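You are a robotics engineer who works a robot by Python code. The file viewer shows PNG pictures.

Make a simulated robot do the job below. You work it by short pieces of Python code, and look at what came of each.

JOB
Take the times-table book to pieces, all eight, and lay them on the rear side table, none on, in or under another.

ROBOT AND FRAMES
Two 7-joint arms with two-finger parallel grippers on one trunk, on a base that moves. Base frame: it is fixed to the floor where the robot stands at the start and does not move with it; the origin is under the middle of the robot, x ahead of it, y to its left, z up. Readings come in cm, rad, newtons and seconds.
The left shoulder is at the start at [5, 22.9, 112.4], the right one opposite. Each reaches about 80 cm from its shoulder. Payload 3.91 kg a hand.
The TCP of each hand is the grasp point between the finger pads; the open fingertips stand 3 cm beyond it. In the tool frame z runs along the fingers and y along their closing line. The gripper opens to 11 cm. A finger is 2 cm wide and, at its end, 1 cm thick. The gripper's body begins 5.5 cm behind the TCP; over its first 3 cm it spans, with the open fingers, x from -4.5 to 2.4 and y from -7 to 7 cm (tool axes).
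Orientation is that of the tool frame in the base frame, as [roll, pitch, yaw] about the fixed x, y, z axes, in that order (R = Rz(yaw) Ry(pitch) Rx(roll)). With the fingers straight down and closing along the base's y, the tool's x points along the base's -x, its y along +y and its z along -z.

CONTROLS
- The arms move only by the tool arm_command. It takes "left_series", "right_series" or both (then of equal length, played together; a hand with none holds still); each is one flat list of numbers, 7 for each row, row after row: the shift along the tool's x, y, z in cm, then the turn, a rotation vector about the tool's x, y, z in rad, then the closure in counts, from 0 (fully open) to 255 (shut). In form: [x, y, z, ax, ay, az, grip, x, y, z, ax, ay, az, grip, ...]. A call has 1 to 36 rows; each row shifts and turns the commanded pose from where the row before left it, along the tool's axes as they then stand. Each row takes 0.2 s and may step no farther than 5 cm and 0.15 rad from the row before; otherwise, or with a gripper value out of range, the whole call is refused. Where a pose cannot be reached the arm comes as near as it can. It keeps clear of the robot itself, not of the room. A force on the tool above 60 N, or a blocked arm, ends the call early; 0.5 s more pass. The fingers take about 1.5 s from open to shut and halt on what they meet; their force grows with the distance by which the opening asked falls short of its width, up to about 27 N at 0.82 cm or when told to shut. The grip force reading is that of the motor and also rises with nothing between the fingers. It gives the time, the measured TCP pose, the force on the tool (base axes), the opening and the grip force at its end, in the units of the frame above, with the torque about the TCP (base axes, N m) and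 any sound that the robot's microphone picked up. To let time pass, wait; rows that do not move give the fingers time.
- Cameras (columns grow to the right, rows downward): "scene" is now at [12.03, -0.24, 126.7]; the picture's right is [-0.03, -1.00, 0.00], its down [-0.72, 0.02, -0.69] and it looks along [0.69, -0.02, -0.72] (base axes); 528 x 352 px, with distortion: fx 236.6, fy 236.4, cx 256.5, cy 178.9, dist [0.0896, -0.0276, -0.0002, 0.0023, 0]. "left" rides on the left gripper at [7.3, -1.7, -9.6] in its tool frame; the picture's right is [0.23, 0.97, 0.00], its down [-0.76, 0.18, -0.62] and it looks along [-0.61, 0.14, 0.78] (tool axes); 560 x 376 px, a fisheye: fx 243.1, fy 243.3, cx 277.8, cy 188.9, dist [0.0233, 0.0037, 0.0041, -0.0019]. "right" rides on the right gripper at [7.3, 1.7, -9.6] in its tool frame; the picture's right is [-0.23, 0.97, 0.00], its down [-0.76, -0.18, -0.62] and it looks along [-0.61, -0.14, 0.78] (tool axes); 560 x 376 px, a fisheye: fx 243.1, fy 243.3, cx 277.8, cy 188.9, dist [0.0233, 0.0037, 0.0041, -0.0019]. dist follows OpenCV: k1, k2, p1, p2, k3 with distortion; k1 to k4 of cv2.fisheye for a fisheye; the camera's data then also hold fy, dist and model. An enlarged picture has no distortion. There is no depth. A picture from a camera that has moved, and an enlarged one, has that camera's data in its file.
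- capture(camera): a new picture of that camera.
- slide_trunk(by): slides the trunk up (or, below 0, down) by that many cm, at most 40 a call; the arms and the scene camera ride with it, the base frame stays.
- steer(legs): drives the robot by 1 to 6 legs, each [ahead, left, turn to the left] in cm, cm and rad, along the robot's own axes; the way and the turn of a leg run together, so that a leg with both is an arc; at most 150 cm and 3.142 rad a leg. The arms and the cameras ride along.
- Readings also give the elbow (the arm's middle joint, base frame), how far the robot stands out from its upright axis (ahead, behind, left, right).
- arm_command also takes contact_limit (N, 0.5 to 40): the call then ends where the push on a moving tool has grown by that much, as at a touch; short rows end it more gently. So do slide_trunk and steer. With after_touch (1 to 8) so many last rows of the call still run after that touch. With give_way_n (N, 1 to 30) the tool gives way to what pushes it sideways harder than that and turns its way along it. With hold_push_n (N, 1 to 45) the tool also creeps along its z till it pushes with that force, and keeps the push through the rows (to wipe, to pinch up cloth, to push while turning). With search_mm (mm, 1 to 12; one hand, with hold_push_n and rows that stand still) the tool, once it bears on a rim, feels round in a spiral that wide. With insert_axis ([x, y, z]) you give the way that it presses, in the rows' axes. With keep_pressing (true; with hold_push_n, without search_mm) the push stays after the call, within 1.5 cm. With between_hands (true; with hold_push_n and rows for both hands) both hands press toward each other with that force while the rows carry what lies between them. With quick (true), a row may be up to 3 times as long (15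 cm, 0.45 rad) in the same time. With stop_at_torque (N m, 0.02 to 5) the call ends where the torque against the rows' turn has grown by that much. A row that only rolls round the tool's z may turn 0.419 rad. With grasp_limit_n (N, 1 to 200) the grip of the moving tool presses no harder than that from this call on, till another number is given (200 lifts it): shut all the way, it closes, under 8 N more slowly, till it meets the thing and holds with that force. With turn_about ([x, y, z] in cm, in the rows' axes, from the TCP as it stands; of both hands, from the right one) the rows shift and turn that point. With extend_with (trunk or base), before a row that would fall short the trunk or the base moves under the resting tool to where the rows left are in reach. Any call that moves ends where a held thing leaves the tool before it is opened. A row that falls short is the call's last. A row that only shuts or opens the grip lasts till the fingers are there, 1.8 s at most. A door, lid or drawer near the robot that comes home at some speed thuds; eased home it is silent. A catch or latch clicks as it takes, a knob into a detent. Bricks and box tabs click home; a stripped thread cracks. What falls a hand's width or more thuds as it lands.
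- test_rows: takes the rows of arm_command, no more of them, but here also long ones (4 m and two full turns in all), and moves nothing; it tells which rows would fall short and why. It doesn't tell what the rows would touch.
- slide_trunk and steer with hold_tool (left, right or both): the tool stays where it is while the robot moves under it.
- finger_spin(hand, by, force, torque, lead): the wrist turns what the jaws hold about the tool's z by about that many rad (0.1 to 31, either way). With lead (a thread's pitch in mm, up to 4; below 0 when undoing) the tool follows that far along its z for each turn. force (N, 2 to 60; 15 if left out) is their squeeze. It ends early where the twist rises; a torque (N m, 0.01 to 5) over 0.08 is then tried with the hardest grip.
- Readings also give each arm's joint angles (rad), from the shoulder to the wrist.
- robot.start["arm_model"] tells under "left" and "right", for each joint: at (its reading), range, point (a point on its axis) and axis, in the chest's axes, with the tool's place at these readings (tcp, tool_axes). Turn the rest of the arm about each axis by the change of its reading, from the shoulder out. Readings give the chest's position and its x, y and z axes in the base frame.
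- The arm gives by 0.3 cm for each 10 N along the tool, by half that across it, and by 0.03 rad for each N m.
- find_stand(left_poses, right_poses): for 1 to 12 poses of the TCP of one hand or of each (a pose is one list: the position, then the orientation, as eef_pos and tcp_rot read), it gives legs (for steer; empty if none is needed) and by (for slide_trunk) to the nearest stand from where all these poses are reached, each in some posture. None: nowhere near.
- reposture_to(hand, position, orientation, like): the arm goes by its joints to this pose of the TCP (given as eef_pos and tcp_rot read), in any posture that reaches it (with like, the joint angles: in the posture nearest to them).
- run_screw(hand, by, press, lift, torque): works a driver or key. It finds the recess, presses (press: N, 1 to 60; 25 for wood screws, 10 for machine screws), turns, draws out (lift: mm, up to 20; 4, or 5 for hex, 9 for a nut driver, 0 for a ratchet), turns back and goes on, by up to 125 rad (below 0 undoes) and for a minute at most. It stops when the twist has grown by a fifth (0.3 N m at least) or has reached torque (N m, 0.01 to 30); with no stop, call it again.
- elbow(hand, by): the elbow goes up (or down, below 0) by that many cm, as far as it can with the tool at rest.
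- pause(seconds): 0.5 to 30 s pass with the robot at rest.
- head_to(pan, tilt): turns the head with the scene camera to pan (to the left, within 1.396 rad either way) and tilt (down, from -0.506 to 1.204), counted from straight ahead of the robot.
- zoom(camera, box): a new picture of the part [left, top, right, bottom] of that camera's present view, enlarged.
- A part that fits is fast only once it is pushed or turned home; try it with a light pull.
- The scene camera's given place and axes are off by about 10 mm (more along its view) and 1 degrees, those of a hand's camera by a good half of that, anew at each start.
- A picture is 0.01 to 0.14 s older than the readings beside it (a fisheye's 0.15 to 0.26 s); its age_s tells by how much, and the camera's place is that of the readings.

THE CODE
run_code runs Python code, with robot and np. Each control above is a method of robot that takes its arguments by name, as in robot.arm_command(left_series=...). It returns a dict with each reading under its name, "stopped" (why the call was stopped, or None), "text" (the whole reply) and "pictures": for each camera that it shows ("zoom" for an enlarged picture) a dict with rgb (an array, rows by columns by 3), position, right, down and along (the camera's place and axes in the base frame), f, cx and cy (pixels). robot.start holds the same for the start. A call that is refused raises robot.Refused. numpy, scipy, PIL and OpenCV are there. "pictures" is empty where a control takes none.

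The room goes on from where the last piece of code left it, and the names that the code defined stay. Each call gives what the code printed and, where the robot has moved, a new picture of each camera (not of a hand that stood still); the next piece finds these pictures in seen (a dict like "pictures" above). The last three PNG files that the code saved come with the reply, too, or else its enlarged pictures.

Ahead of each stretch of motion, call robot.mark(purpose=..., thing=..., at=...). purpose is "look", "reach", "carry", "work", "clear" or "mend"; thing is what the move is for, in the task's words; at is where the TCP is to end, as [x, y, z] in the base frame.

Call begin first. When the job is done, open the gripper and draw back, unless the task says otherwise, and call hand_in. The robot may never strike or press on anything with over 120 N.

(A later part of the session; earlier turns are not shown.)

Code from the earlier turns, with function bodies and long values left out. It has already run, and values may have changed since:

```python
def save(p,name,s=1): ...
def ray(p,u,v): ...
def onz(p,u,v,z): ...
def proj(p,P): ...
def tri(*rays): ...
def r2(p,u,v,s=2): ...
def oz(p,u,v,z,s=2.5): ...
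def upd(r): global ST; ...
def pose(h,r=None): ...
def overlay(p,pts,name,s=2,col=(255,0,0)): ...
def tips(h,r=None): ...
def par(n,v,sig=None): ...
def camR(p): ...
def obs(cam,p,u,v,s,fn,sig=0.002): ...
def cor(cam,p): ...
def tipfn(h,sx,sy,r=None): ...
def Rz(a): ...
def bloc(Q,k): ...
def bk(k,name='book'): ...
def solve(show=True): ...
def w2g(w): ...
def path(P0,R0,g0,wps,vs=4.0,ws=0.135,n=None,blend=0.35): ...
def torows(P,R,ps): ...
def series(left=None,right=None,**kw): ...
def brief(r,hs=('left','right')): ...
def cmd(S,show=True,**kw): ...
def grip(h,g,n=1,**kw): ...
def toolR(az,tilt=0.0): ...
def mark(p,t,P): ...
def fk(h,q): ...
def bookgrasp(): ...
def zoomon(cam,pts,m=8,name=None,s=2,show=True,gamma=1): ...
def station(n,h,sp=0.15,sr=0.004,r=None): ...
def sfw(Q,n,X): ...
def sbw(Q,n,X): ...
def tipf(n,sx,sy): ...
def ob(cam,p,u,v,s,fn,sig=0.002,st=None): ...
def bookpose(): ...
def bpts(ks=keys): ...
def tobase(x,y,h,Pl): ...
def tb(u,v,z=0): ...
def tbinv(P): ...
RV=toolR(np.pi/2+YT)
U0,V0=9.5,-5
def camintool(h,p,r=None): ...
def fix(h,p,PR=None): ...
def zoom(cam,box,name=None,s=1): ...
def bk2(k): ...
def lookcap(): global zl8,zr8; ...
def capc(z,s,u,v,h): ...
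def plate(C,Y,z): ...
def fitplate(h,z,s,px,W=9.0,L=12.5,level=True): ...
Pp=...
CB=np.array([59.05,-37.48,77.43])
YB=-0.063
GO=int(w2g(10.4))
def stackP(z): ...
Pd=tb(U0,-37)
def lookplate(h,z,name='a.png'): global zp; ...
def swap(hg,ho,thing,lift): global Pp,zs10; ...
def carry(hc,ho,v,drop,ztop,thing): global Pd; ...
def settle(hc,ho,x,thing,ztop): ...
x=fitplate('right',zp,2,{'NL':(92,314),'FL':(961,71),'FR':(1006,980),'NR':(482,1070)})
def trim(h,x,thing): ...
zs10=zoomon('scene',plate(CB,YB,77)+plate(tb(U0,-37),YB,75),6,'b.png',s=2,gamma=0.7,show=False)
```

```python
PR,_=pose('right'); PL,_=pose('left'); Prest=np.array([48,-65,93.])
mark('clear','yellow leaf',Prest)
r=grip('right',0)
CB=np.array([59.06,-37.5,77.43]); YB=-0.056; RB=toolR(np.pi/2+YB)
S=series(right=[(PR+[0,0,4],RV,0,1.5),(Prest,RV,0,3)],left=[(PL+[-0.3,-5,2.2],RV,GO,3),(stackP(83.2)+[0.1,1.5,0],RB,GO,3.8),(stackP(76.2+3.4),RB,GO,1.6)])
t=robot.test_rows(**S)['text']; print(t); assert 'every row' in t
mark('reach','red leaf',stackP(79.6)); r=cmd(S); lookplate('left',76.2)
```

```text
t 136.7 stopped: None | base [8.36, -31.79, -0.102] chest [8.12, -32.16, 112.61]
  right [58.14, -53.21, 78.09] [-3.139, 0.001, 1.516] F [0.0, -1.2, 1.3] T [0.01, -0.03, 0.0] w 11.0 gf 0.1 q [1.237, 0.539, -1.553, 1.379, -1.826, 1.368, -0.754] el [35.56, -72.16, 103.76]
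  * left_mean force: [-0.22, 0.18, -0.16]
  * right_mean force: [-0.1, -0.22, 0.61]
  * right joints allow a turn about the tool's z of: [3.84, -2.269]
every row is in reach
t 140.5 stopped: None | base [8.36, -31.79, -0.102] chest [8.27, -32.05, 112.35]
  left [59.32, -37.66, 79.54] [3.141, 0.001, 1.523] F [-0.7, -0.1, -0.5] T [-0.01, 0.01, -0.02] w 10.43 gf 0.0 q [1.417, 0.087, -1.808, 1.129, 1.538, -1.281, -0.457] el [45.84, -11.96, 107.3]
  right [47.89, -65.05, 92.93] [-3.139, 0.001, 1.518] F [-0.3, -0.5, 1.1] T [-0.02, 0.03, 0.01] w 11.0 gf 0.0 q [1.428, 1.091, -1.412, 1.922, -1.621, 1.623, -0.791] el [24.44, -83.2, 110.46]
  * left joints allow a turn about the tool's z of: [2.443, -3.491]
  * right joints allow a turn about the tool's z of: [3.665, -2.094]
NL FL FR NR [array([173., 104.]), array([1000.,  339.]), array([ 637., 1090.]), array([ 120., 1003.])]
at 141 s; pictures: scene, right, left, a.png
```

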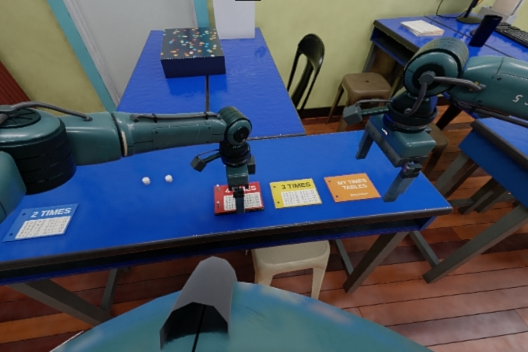

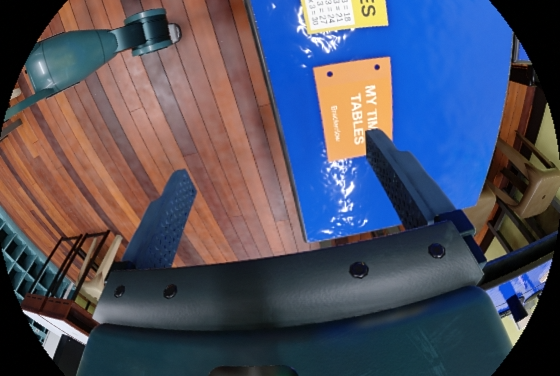

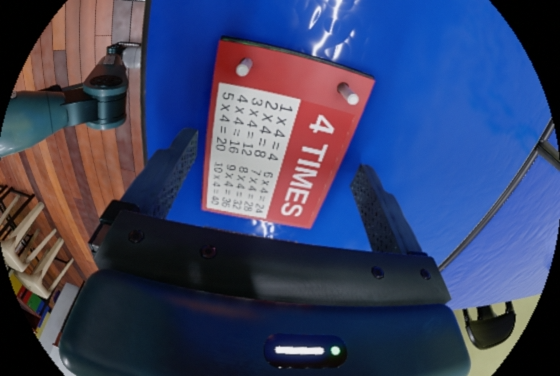

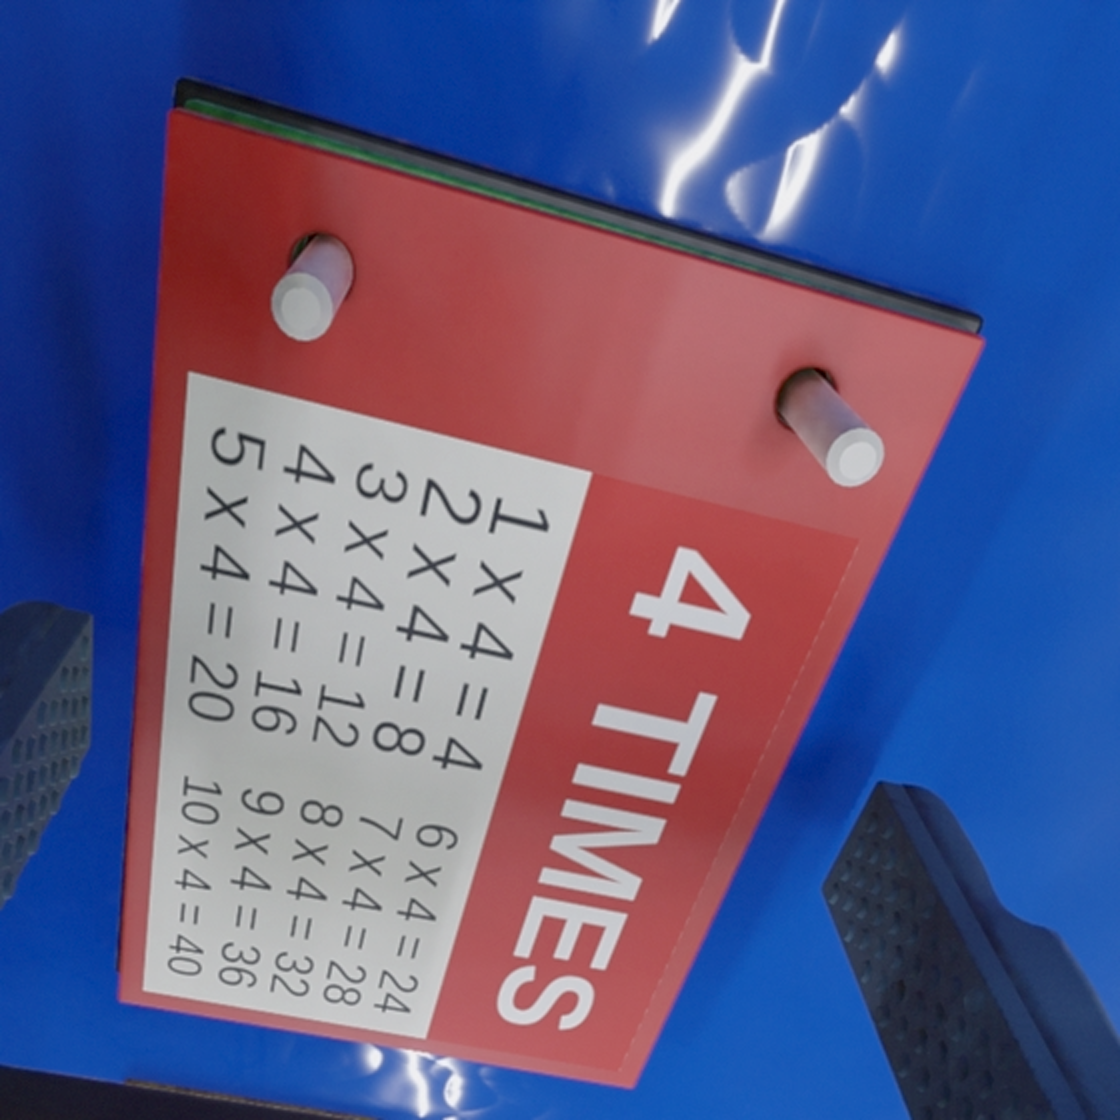

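```python
x=fitplate('left',zp,2,{'NL':(168,113),'FL':(985,340),'FR':(634,1087),'NR':(118,1001)})
def down(h,x,thing):
    T=np.array([x[0]+0.04,x[1]-0.04,x[2]-0.28+3]); mark('reach',thing,T)
    cmd(series(**{h:[(T,toolR(np.pi/2+x[3]),GO,0.4)]})); lookplate(h,x[2])
assert abs(x[2]-76.2)<0.2
down('left',x,'red leaf')
```

```text
plate [ 59.    -37.605  76.013  -0.052  -0.002  -0.   ] res 1.6 tips below top -0.527 offset uv [-0.323  0.036]
t 141.7 stopped: None | base [8.36, -31.79, -0.102] chest [8.27, -32.04, 112.34]
  left [58.96, -37.62, 78.84] [-3.14, -0.001, 1.511] F [0.1, -0.5, 0.8] T [0.02, 0.03, -0.01] w 10.43 gf 0.1 q [1.403, 0.087, -1.812, 1.129, 1.525, -1.269, -0.461] el [46.25, -11.89, 106.67]
  * left joints allow a turn about the tool's z of: [2.443, -3.491]
NL FL FR NR [array([171., 102.]), array([1014.,  329.]), array([ 640., 1084.]), array([ 118., 1002.])]
at 142 s; pictures: scene, left, a.png
```

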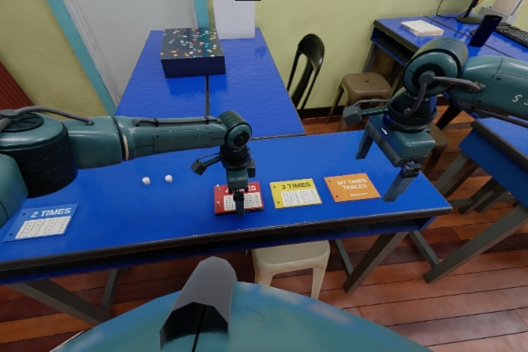

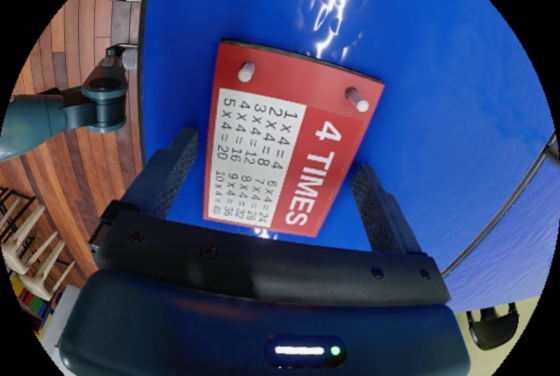

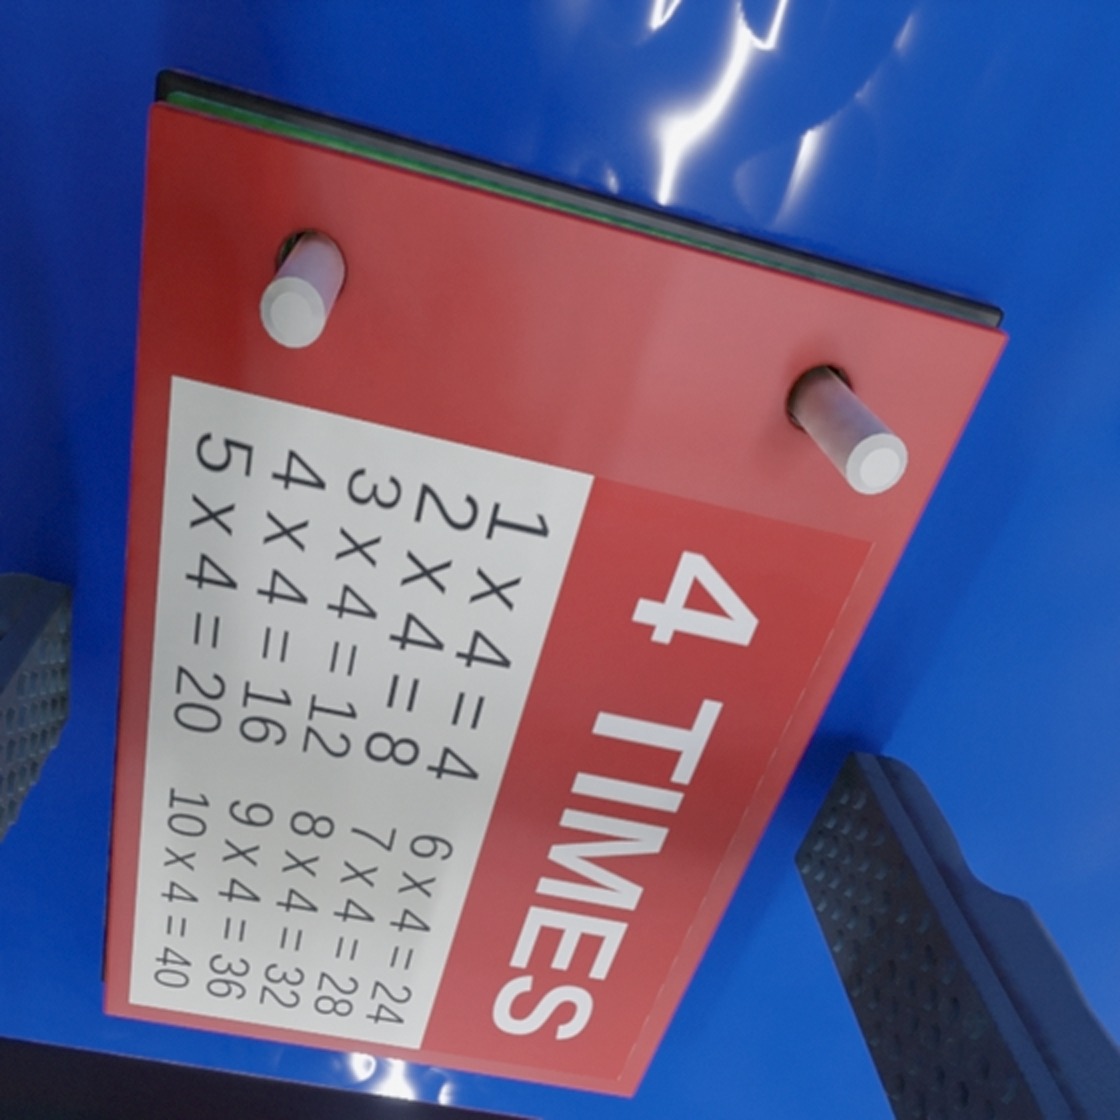

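```python
x=fitplate('left',zp,2,{'NL':(150,107),'FL':(1009,336),'FR':(632,1097),'NR':(104,1014)})
def pick(h,thing,lift):
    global Pp,zs10
    mark('reach',thing,pose(h)[0]); r=grip(h,255,grasp_limit_n=15)
    assert 8.7<r[h+'_grip_width']<9.1
    Pp,_=pose(h); ds=[.2]+[.45]*int(np.ceil((lift-.2)/.45))
    mark('carry',thing,Pp+[0,0,sum(ds)])
    r=cmd({h+'_series':sum([[0,0,-d,0,0,0,255] for d in ds],[])},contact_limit=6)
    zs10=zoomon('scene',plate(CB,YB,80)+plate(CB,YB,75),6,'b.png',s=2,gamma=0.7,show=False)
if trim('left',x,'red leaf'): pick('left','red leaf',3.7)
```

```text
plate [ 58.914 -37.571  76.234  -0.057  -0.001  -0.   ] res 0.9 tips below top 0.394 offset uv [-0.048  0.046]
t 142.2 stopped: None | base [8.36, -31.79, -0.102] chest [8.27, -32.04, 112.35]
  left [59.02, -37.67, 78.9] [-3.141, -0.001, 1.511] F [0.0, 0.5, 0.6] T [-0.02, 0.0, 0.02] w 10.43 gf 0.1 q [1.405, 0.089, -1.812, 1.133, 1.525, -1.271, -0.459] el [46.11, -11.94, 106.71]
  * left joints allow a turn about the tool's z of: [2.443, -3.491]
NL FL FR NR [array([162.,  96.]), array([1009.,  324.]), array([ 634., 1078.]), array([114., 997.])]
at 142 s; pictures: scene, a.png
```

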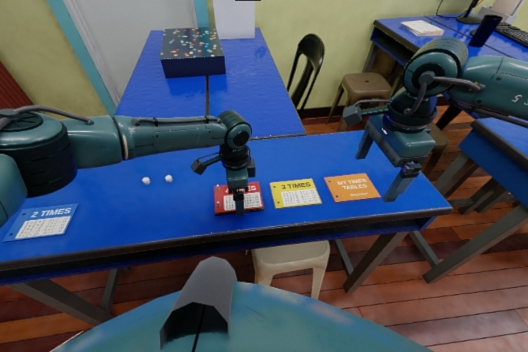

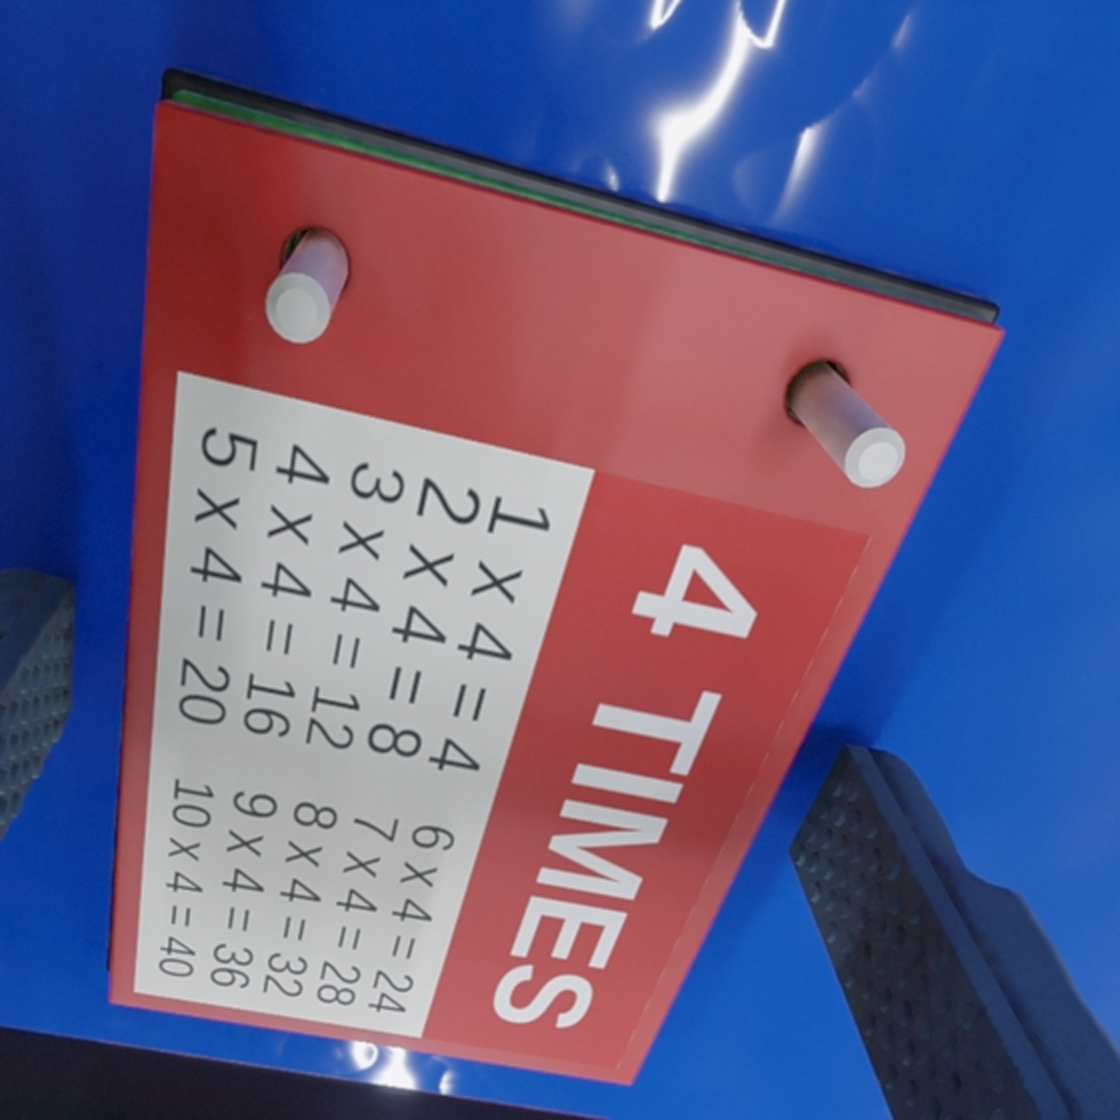

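```python
x=fitplate('left',zp,2,{'NL':(156,106),'FL':(1004,331),'FR':(632,1085),'NR':(109,1002)})
if trim('left',x,'red leaf'): pick('left','red leaf',3.7)
```

```text
plate [ 59.021 -37.598  76.263  -0.055  -0.001  -0.001] res 1.4 tips below top 0.363 offset uv [-0.003  0.072]
t 142.6 stopped: None | base [8.36, -31.79, -0.102] chest [8.27, -32.04, 112.35]
  left [58.97, -37.53, 78.97] [-3.141, -0.001, 1.511] F [0.0, -0.7, -0.1] T [-0.01, 0.0, 0.0] w 10.43 gf 0.1 q [1.407, 0.089, -1.81, 1.134, 1.527, -1.272, -0.459] el [46.11, -11.94, 106.71]
  * left joints allow a turn about the tool's z of: [2.443, -3.491]
NL FL FR NR [array([161., 108.]), array([1007.,  334.]), array([ 632., 1087.]), array([ 110., 1005.])]
at 143 s; pictures: scene, a.png
```

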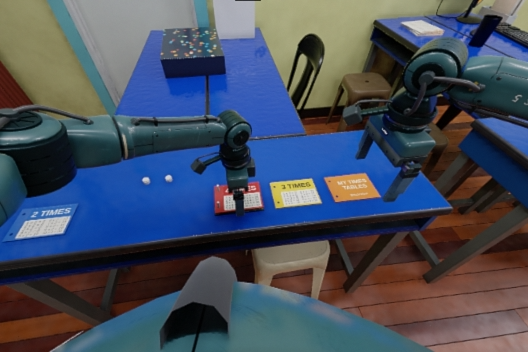

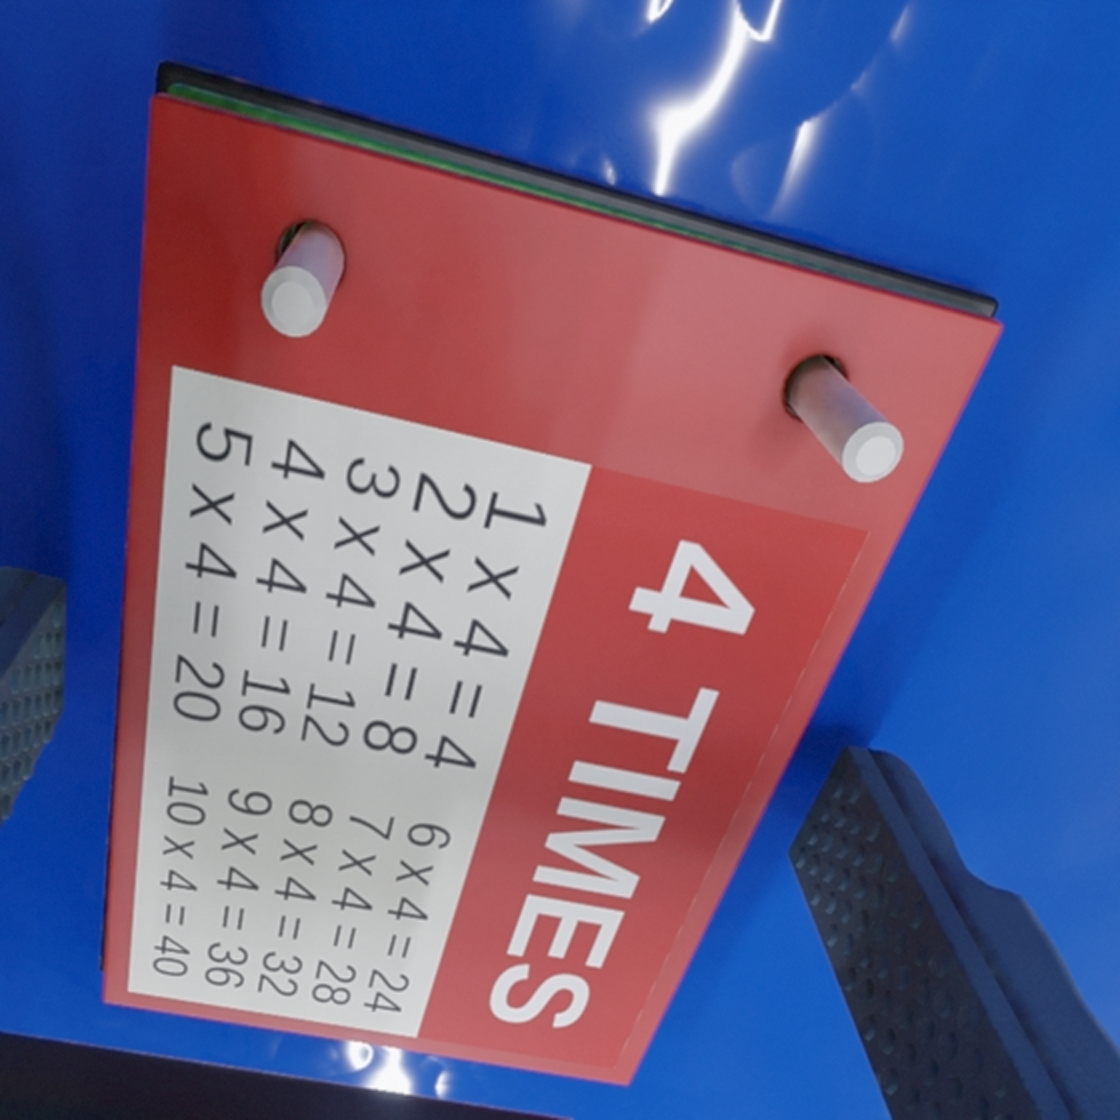

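```python
x=fitplate('left',zp,2,{'NL':(151,98),'FL':(1003,326),'FR':(629,1085),'NR':(102,1002)})
d=x[2]-(pose('left')[0][2]-3)
if d<0.36: pick('left','red leaf',3.7)
```

```text
plate [ 58.972 -37.456  76.244  -0.056  -0.001  -0.   ] res 1.3 tips below top 0.274 offset uv [-0.002  0.074]
t 143.8 stopped: None | base [8.36, -31.79, -0.102] chest [8.27, -32.04, 112.34]
  left [58.97, -37.52, 78.97] [-3.14, -0.001, 1.511] F [-0.4, 0.7, 0.3] T [0.01, 0.03, 0.02] w 8.93 gf 13.0 q [1.407, 0.089, -1.81, 1.134, 1.527, -1.272, -0.459] el [46.11, -11.94, 106.71]
  * left_mean force: [0.1, 0.06, -0.05]
  * right_mean force: [0.05, -0.07, -0.05]
  * left joints allow a turn about the tool's z of: [2.443, -3.491]
t 146.0 stopped: None | base [8.36, -31.79, -0.102] chest [8.33, -31.99, 112.59]
  left [58.96, -37.68, 82.92] [-3.14, -0.001, 1.511] F [0.2, -0.4, -0.4] T [0.0, 0.01, 0.01] w 8.92 gf 12.8 q [1.475, 0.113, -1.785, 1.192, 1.566, -1.326, -0.438] el [46.31, -11.47, 109.33]
  * left joints allow a turn about the tool's z of: [2.443, -3.316]
at 146 s; pictures: scene, left, b.png
```

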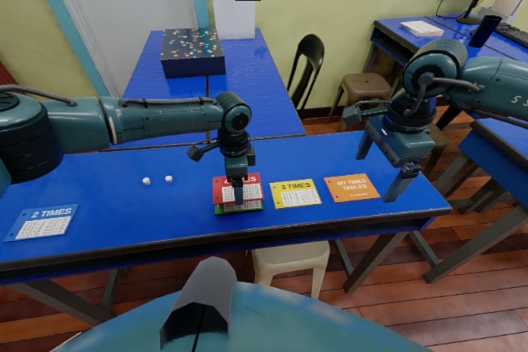

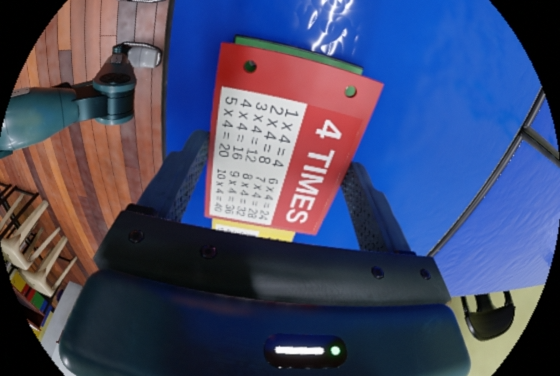

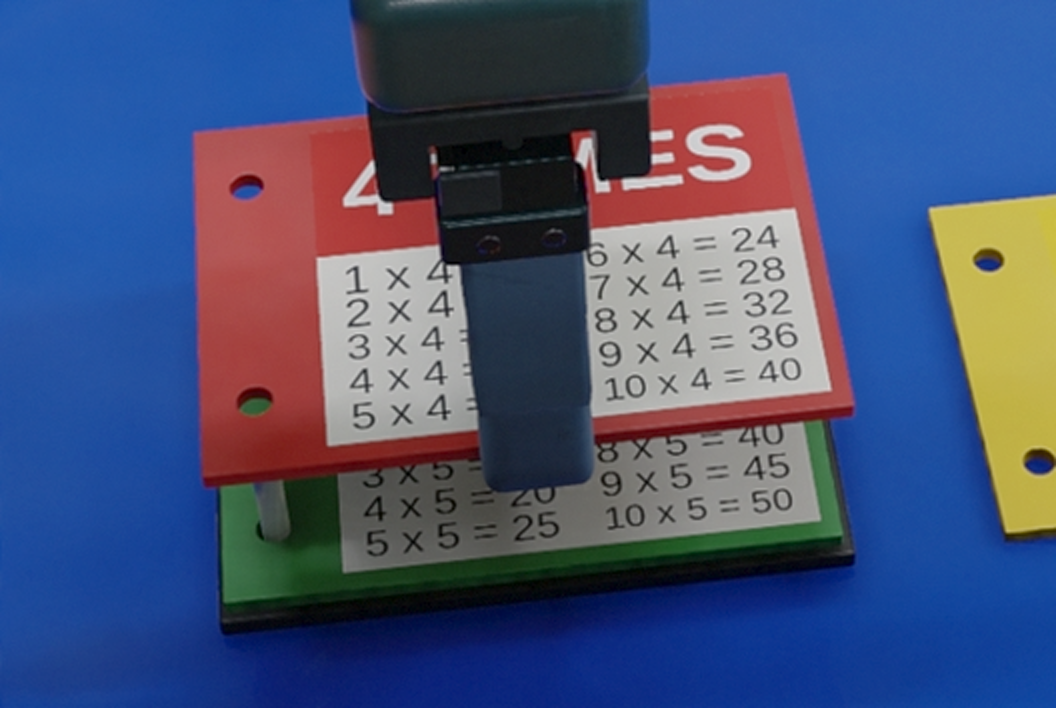

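```python
carry('left',None,26.2,0.82,None,'red leaf')
settle('left',None,None,'red leaf',None)
zs10=zoomon('scene',plate(tb(U0,15),YB,77)+plate(tb(U0,42),YB,75),3,'b.png',s=2,gamma=0.7,show=False)
```

```text
every row is in reach
t 148.9 stopped: None | base [8.36, -31.79, -0.102] chest [8.33, -31.99, 112.56]
  left [60.53, -5.93, 78.54] [-3.141, 0.0, 1.52] F [-0.6, 1.0, -0.4] T [0.02, -0.01, -0.03] w 8.92 gf 12.8 q [1.449, 0.885, -1.869, 1.492, 1.518, -1.173, -0.892] el [38.51, 10.9, 109.37]
  * left joints allow a turn about the tool's z of: [2.094, -3.84]
t 150.0 stopped: None | base [8.36, -31.79, -0.102] chest [8.34, -31.99, 112.56]
  left [60.65, -6.24, 78.13] [-3.14, 0.0, 1.52] F [-0.5, -0.3, -0.6] T [-0.02, 0.0, 0.0] w 8.92 gf 12.3 q [1.436, 0.873, -1.869, 1.48, 1.517, -1.166, -0.89] el [38.87, 10.36, 109.46]
  * left joints allow a turn about the tool's z of: [2.094, -3.84]
at 150 s; pictures: scene, left, b.png
```

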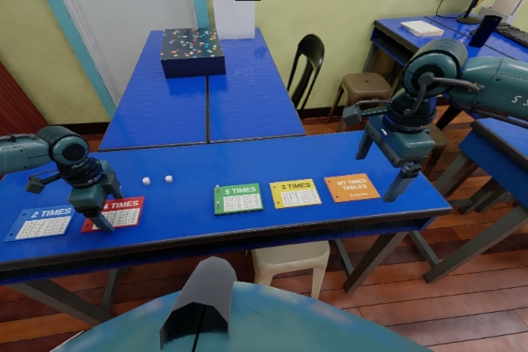

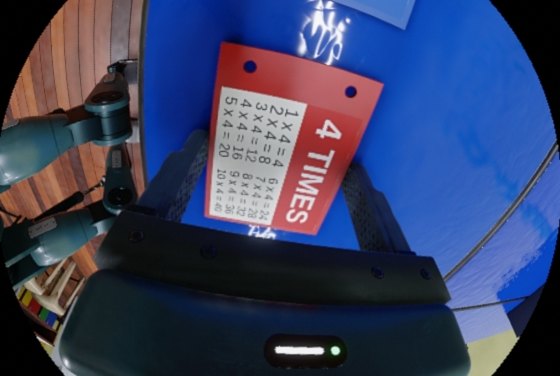

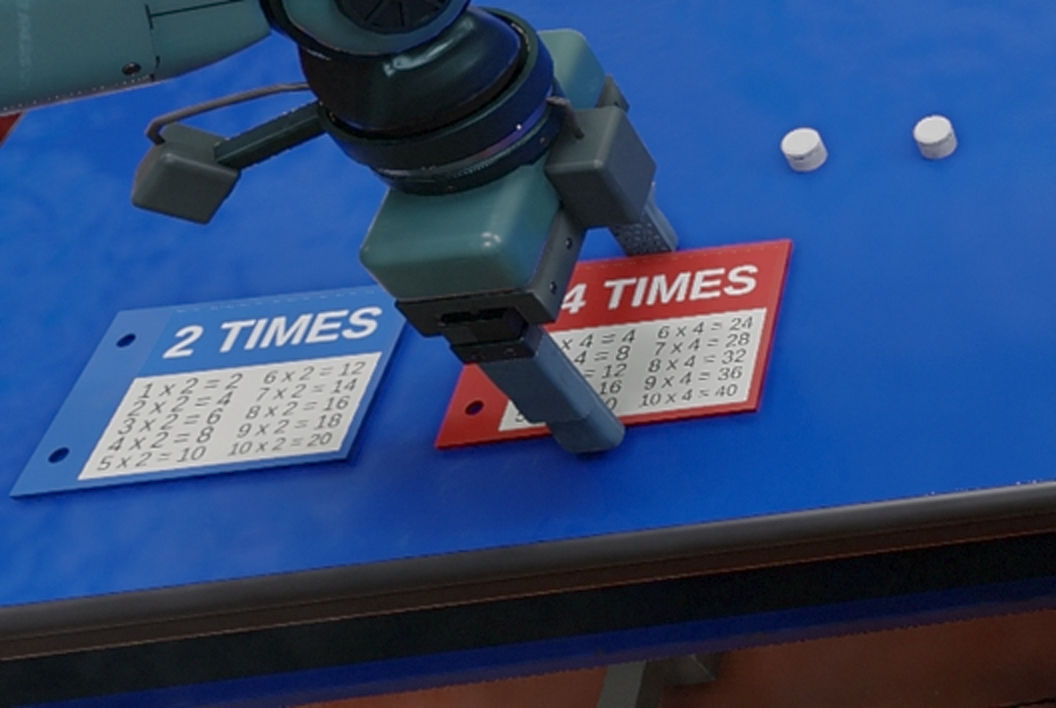

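```python
PL,_=pose('left'); mark('clear','red leaf',PL+[0,0,3]); r=grip('left',GO)
CB=np.array([58.95,-37.3,77.43])
mark('reach','green leaf',stackP(79.15))
r=cmd(series(left=[(PL+[0,0,2.5],RV,GO,1.8),(PL+[-0.3,-5,5],RV,GO,3),(stackP(83.2)+[0.1,1.5,0],RB,GO,3.8),(stackP(79.15),RB,GO,1.6)]))
lookplate('left',75.82)
```

```text
t 150.6 stopped: None | base [8.36, -31.79, -0.102] chest [8.33, -31.99, 112.56]
  left [60.66, -6.25, 78.13] [-3.139, 0.0, 1.516] F [0.3, 0.6, 1.1] T [0.0, 0.0, 0.01] w 10.41 gf 0.1 q [1.436, 0.873, -1.869, 1.48, 1.517, -1.166, -0.895] el [38.87, 10.36, 109.46]
  * left_mean force: [-0.06, -0.08, -0.11]
  * right_mean force: [-0.15, 0.22, 0.07]
  * left joints allow a turn about the tool's z of: [2.094, -3.84]
t 153.8 stopped: None | base [8.36, -31.79, -0.102] chest [8.18, -32.1, 112.45]
  left [58.84, -37.29, 79.07] [3.138, -0.001, 1.517] F [0.3, -0.5, 0.0] T [0.0, -0.01, 0.02] w 10.41 gf 0.1 q [1.405, 0.105, -1.805, 1.164, 1.51, -1.276, -0.438] el [46.29, -11.3, 106.94]
  * left joints allow a turn about the tool's z of: [2.443, -3.491]
NL FL FR NR [array([164., 107.]), array([997., 335.]), array([ 625., 1090.]), array([ 102., 1007.])]
at 154 s; pictures: scene, left, a.png
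```

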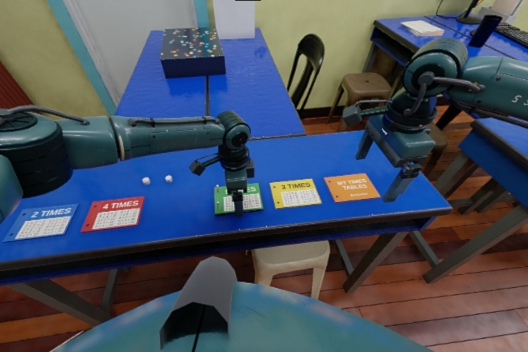

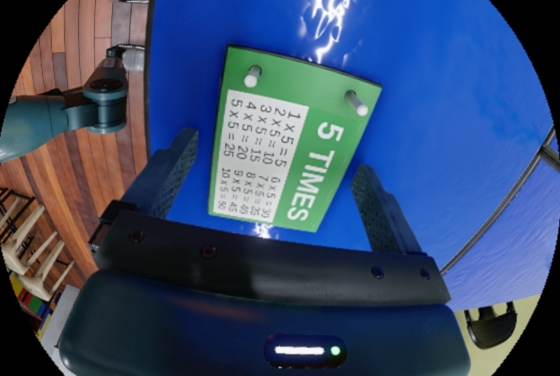

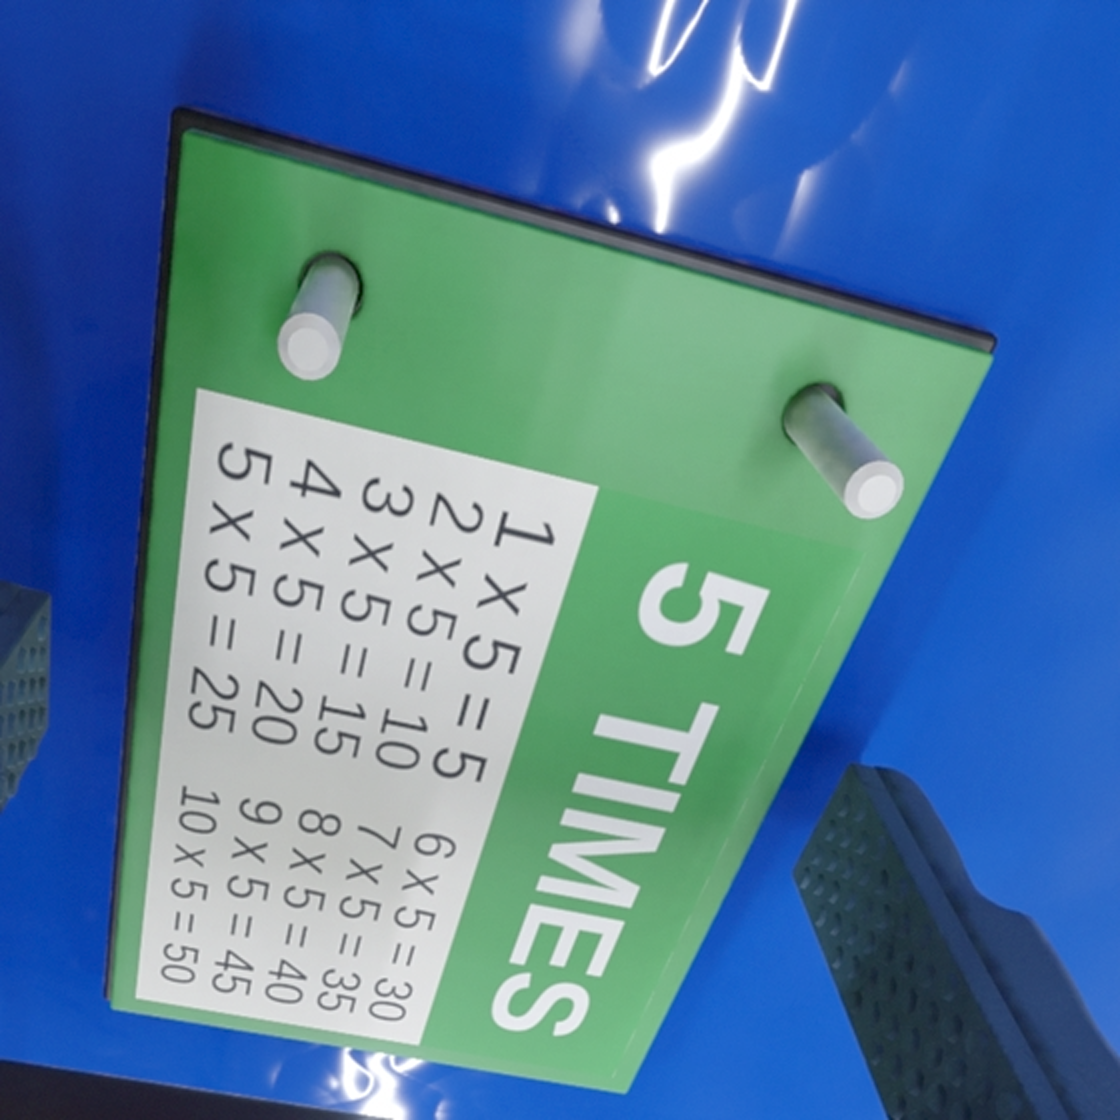

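```python
x=fitplate('left',zp,2,{'NL':(183,133),'FL':(994,358),'FR':(627,1093),'NR':(111,1009)})
assert abs(x[2]-75.82)<0.22
x[2]=0.5*(x[2]+75.83)+0.02
down('left',x,'green leaf')
```

```text
plate [ 59.091 -37.55   75.605  -0.06   -0.001  -0.   ] res 0.7 tips below top -0.465 offset uv [ 0.265 -0.246]
t 154.7 stopped: None | base [8.36, -31.79, -0.102] chest [8.18, -32.11, 112.45]
  left [59.15, -37.66, 78.64] [3.137, 0.0, 1.51] F [0.8, 0.2, 0.3] T [-0.01, 0.02, -0.01] w 10.41 gf 0.0 q [1.391, 0.084, -1.803, 1.119, 1.51, -1.271, -0.468] el [45.98, -11.91, 106.37]
  * left joints allow a turn about the tool's z of: [2.443, -3.491]
NL FL FR NR [array([163.,  96.]), array([1002.,  323.]), array([ 641., 1080.]), array([ 126., 1000.])]
at 155 s; pictures: scene, left, a.png
```

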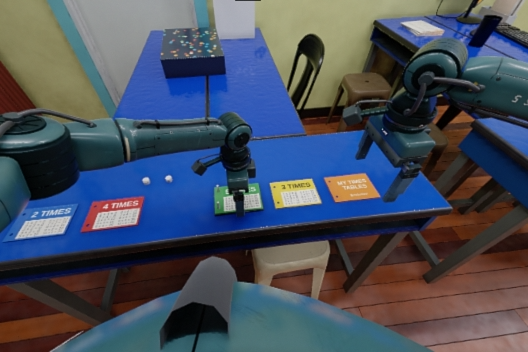

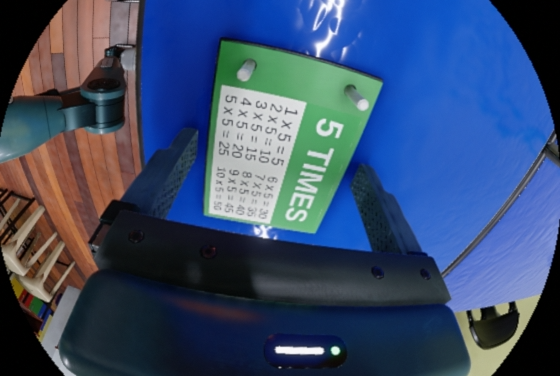

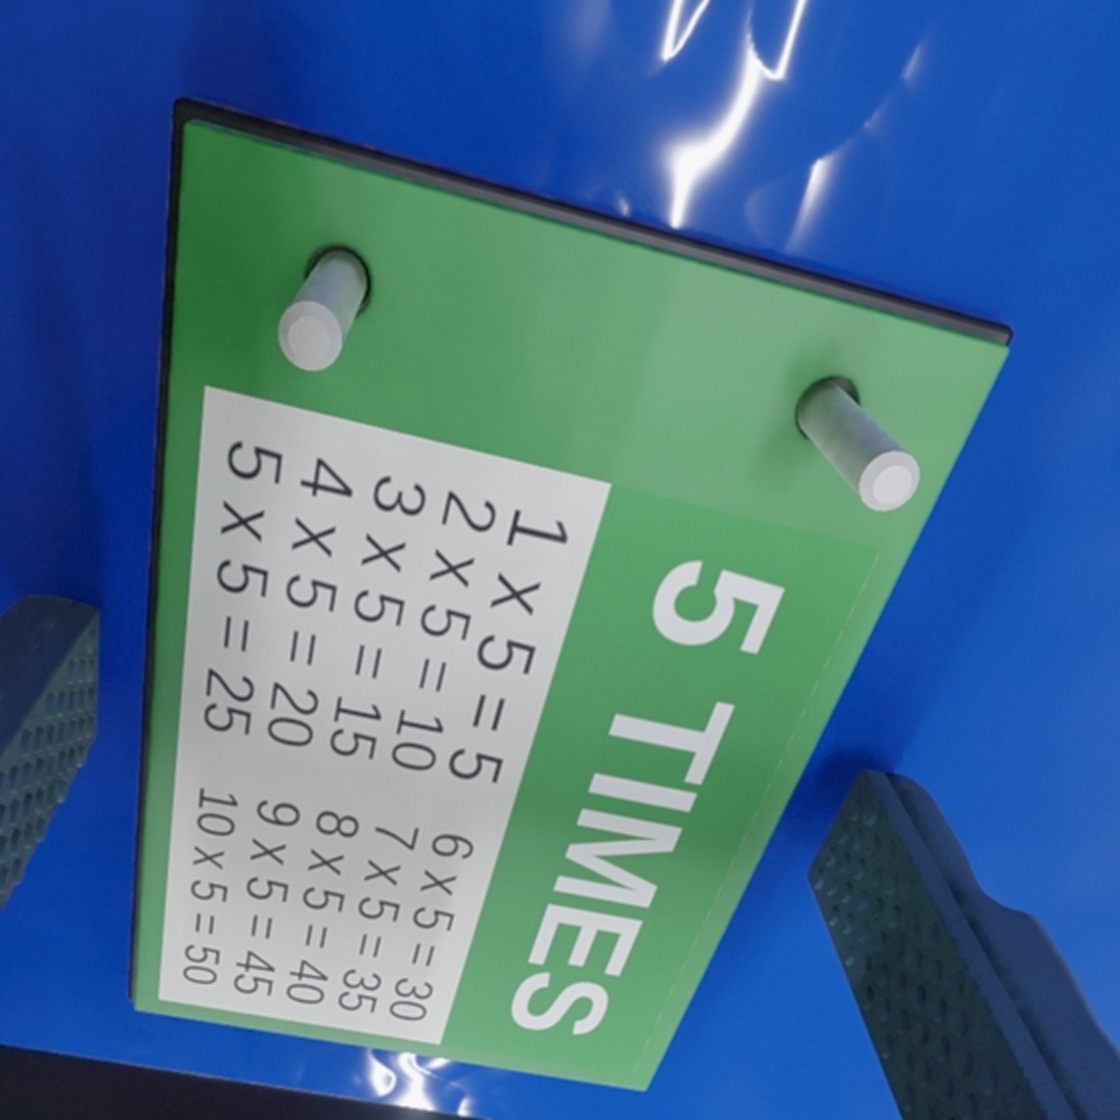

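```python
x=fitplate('left',zp,2,{'NL':(183,124),'FL':(1011,351),'FR':(647,1090),'NR':(133,1010)})
if trim('left',x,'green leaf'): pick('left','green leaf',4.2)
```

```text
plate [ 59.123 -37.531  75.742  -0.061   0.001  -0.   ] res 1.5 tips below top 0.102 offset uv [-0.035  0.127]
t 155.4 stopped: None | base [8.36, -31.79, -0.102] chest [8.18, -32.1, 112.45]
  left [59.19, -37.67, 78.45] [3.137, 0.0, 1.512] F [-0.3, -0.5, -0.3] T [0.0, 0.0, -0.01] w 10.41 gf 0.1 q [1.388, 0.084, -1.803, 1.117, 1.508, -1.269, -0.469] el [45.74, -12.12, 106.27]
  * left joints allow a turn about the tool's z of: [2.443, -3.491]
NL FL FR NR [array([147., 105.]), array([983., 334.]), array([ 622., 1082.]), array([ 111., 1003.])]
at 155 s; pictures: scene, a.png
```

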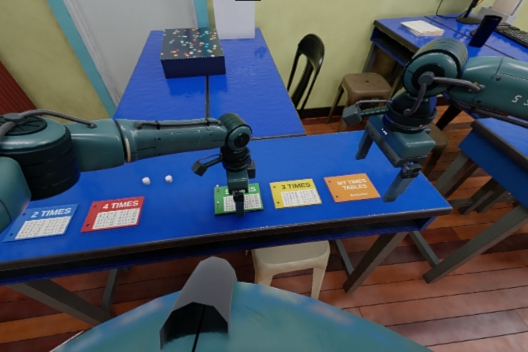

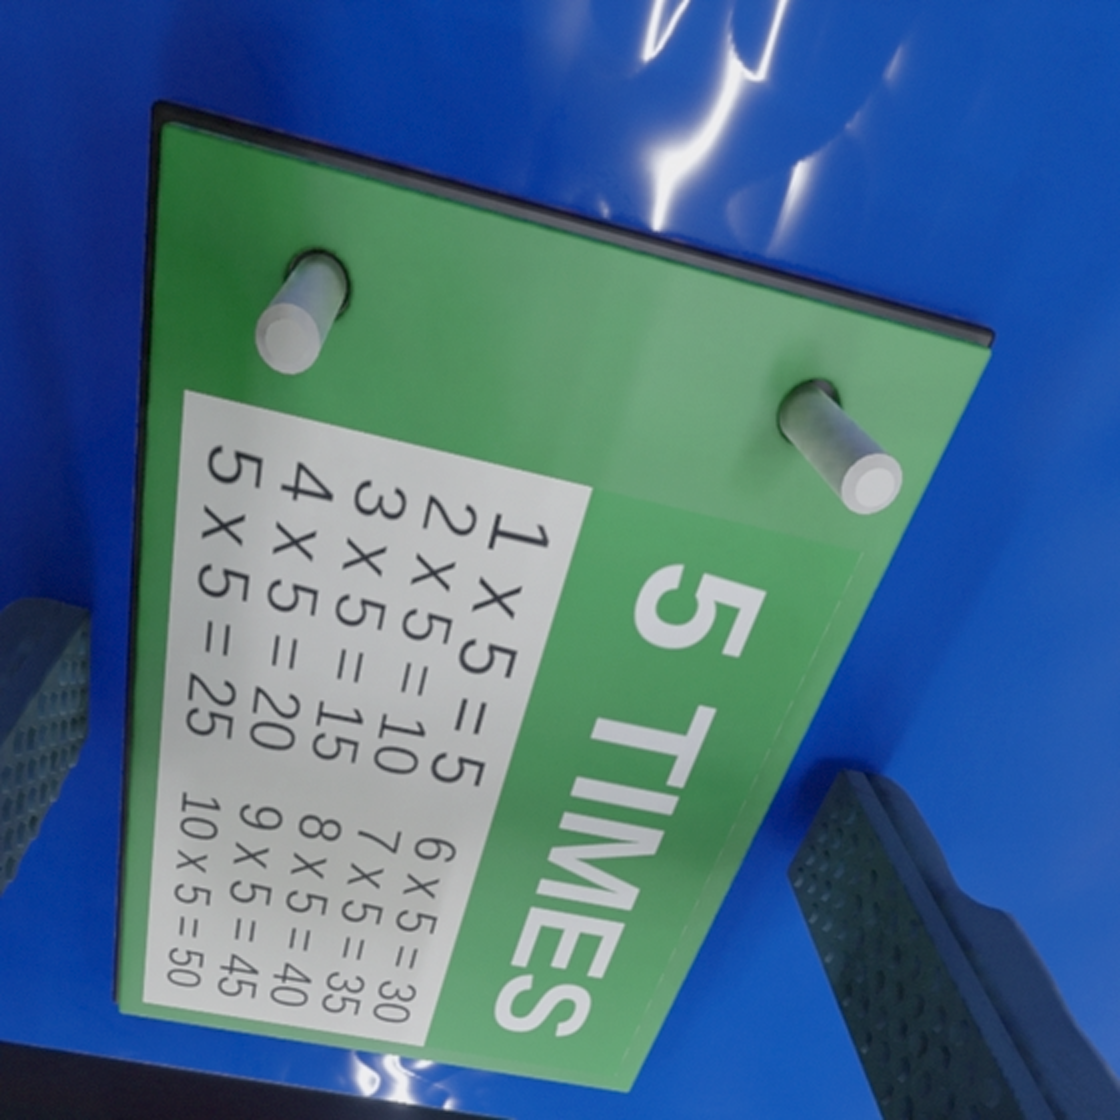

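```python
x=fitplate('left',zp,2,{'NL':(161,126),'FL':(991,353),'FR':(630,1092),'NR':(118,1012)})
q=cor('left',zp)
print('holes',np.linalg.norm(oz(q,317,285,x[2],2)-oz(q,810,413,x[2],2)))
print('label',np.linalg.norm(oz(q,184,389,x[2],2)-oz(q,591,488,x[2],2)),np.linalg.norm(oz(q,184,389,x[2],2)-oz(q,143,1001,x[2],2)))
print('board',np.linalg.norm(oz(q,151,109,x[2]-.4,2)-oz(q,997,340,x[2]-.4,2)))
zs10=zoomon('scene',plate(CB,YB,76)+plate(tb(U0,-21),YB,75),4,'b.png',s=3,gamma=0.7,show=False)
```

```text
plate [ 59.096 -37.469  75.767  -0.057  -0.001  -0.001] res 1.9 tips below top 0.317 offset uv [-0.105  0.195]
holes 5.63154416796032
label 4.75777109499444 9.76345556072401
board 9.374808587747308
at 155 s; pictures: b.png
```

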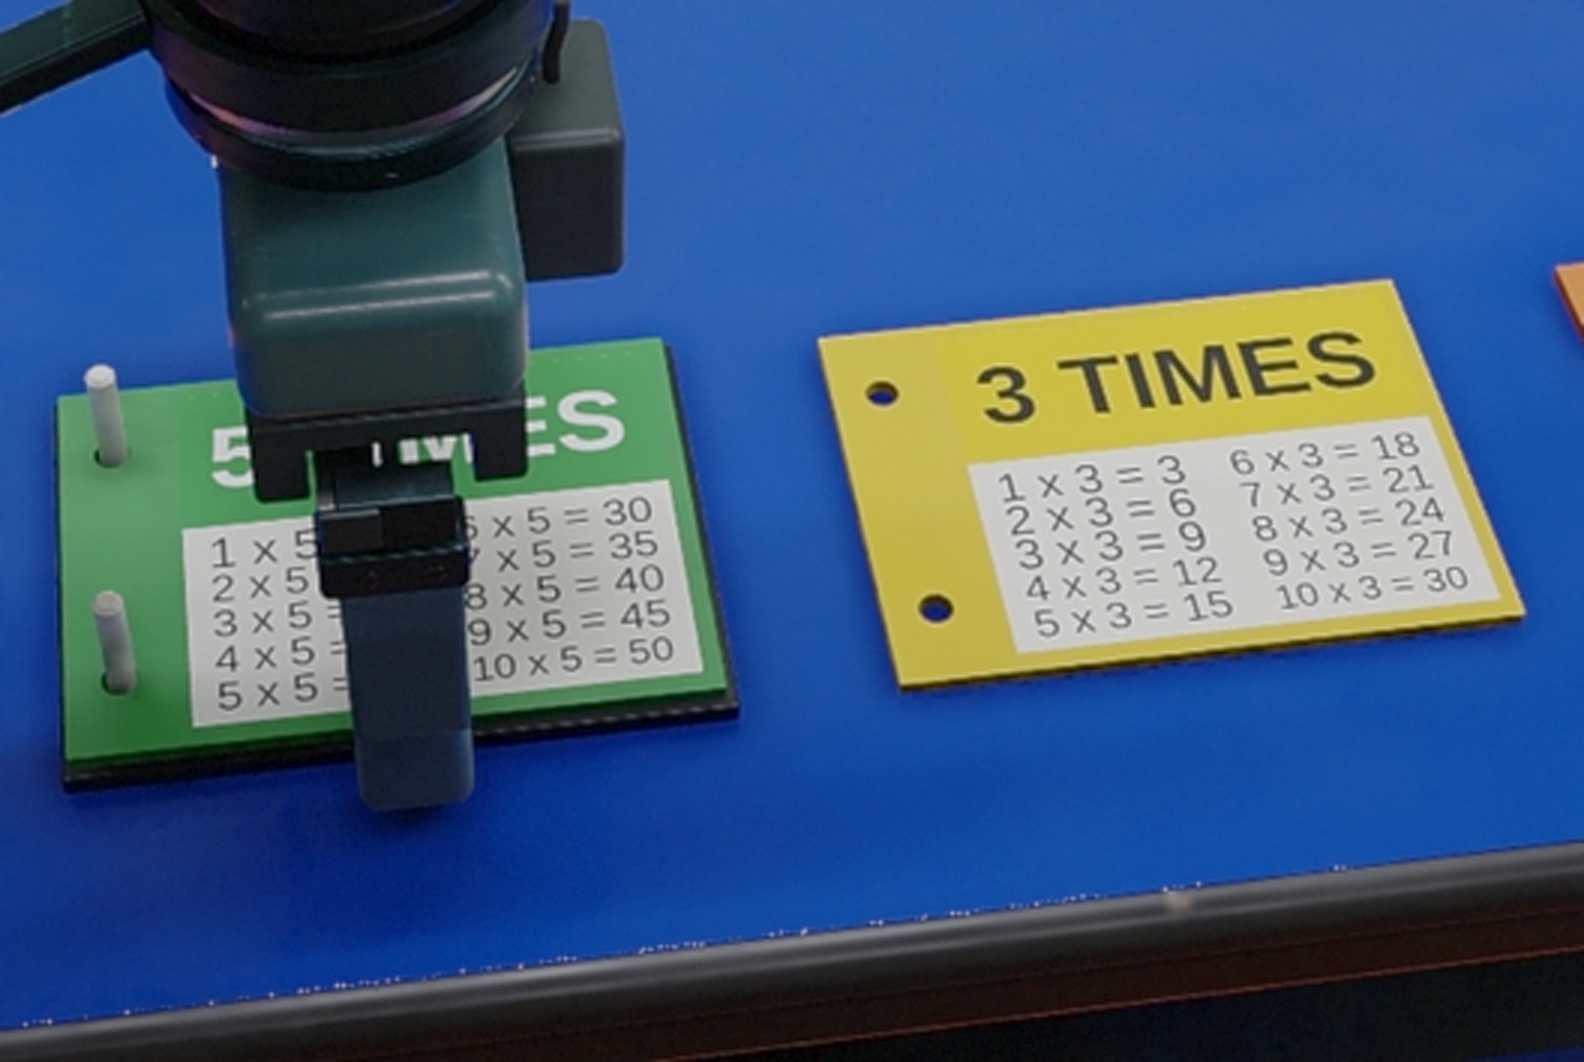

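```python
pick('left','green leaf',4.2)
```

```text
t 156.3 stopped: None | base [8.36, -31.79, -0.102] chest [8.18, -32.1, 112.45]
  left [59.19, -37.67, 78.44] [3.137, 0.0, 1.51] F [0.0, 0.1, 0.1] T [-0.01, 0.01, 0.0] w 9.35 gf 12.9 q [1.388, 0.082, -1.803, 1.117, 1.508, -1.269, -0.469] el [45.74, -12.12, 106.27]
  * left_mean force: [-0.15, 0.11, -0.08]
  * right_mean force: [0.13, 0.0, 0.39]
  * left joints allow a turn about the tool's z of: [2.443, -3.491]
Traceback (most recent call last):
  File "code51", line 1, in <module>
    pick('left','green leaf',4.2)
    ~~~~^^^^^^^^^^^^^^^^^^^^^^^^^
  File "code43", line 6, in pick
    assert 8.7<r[h+'_grip_width']<9.1
           ^^^^^^^^^^^^^^^^^^^^^^^^^^
AssertionError
at 156 s; pictures: scene, left
```

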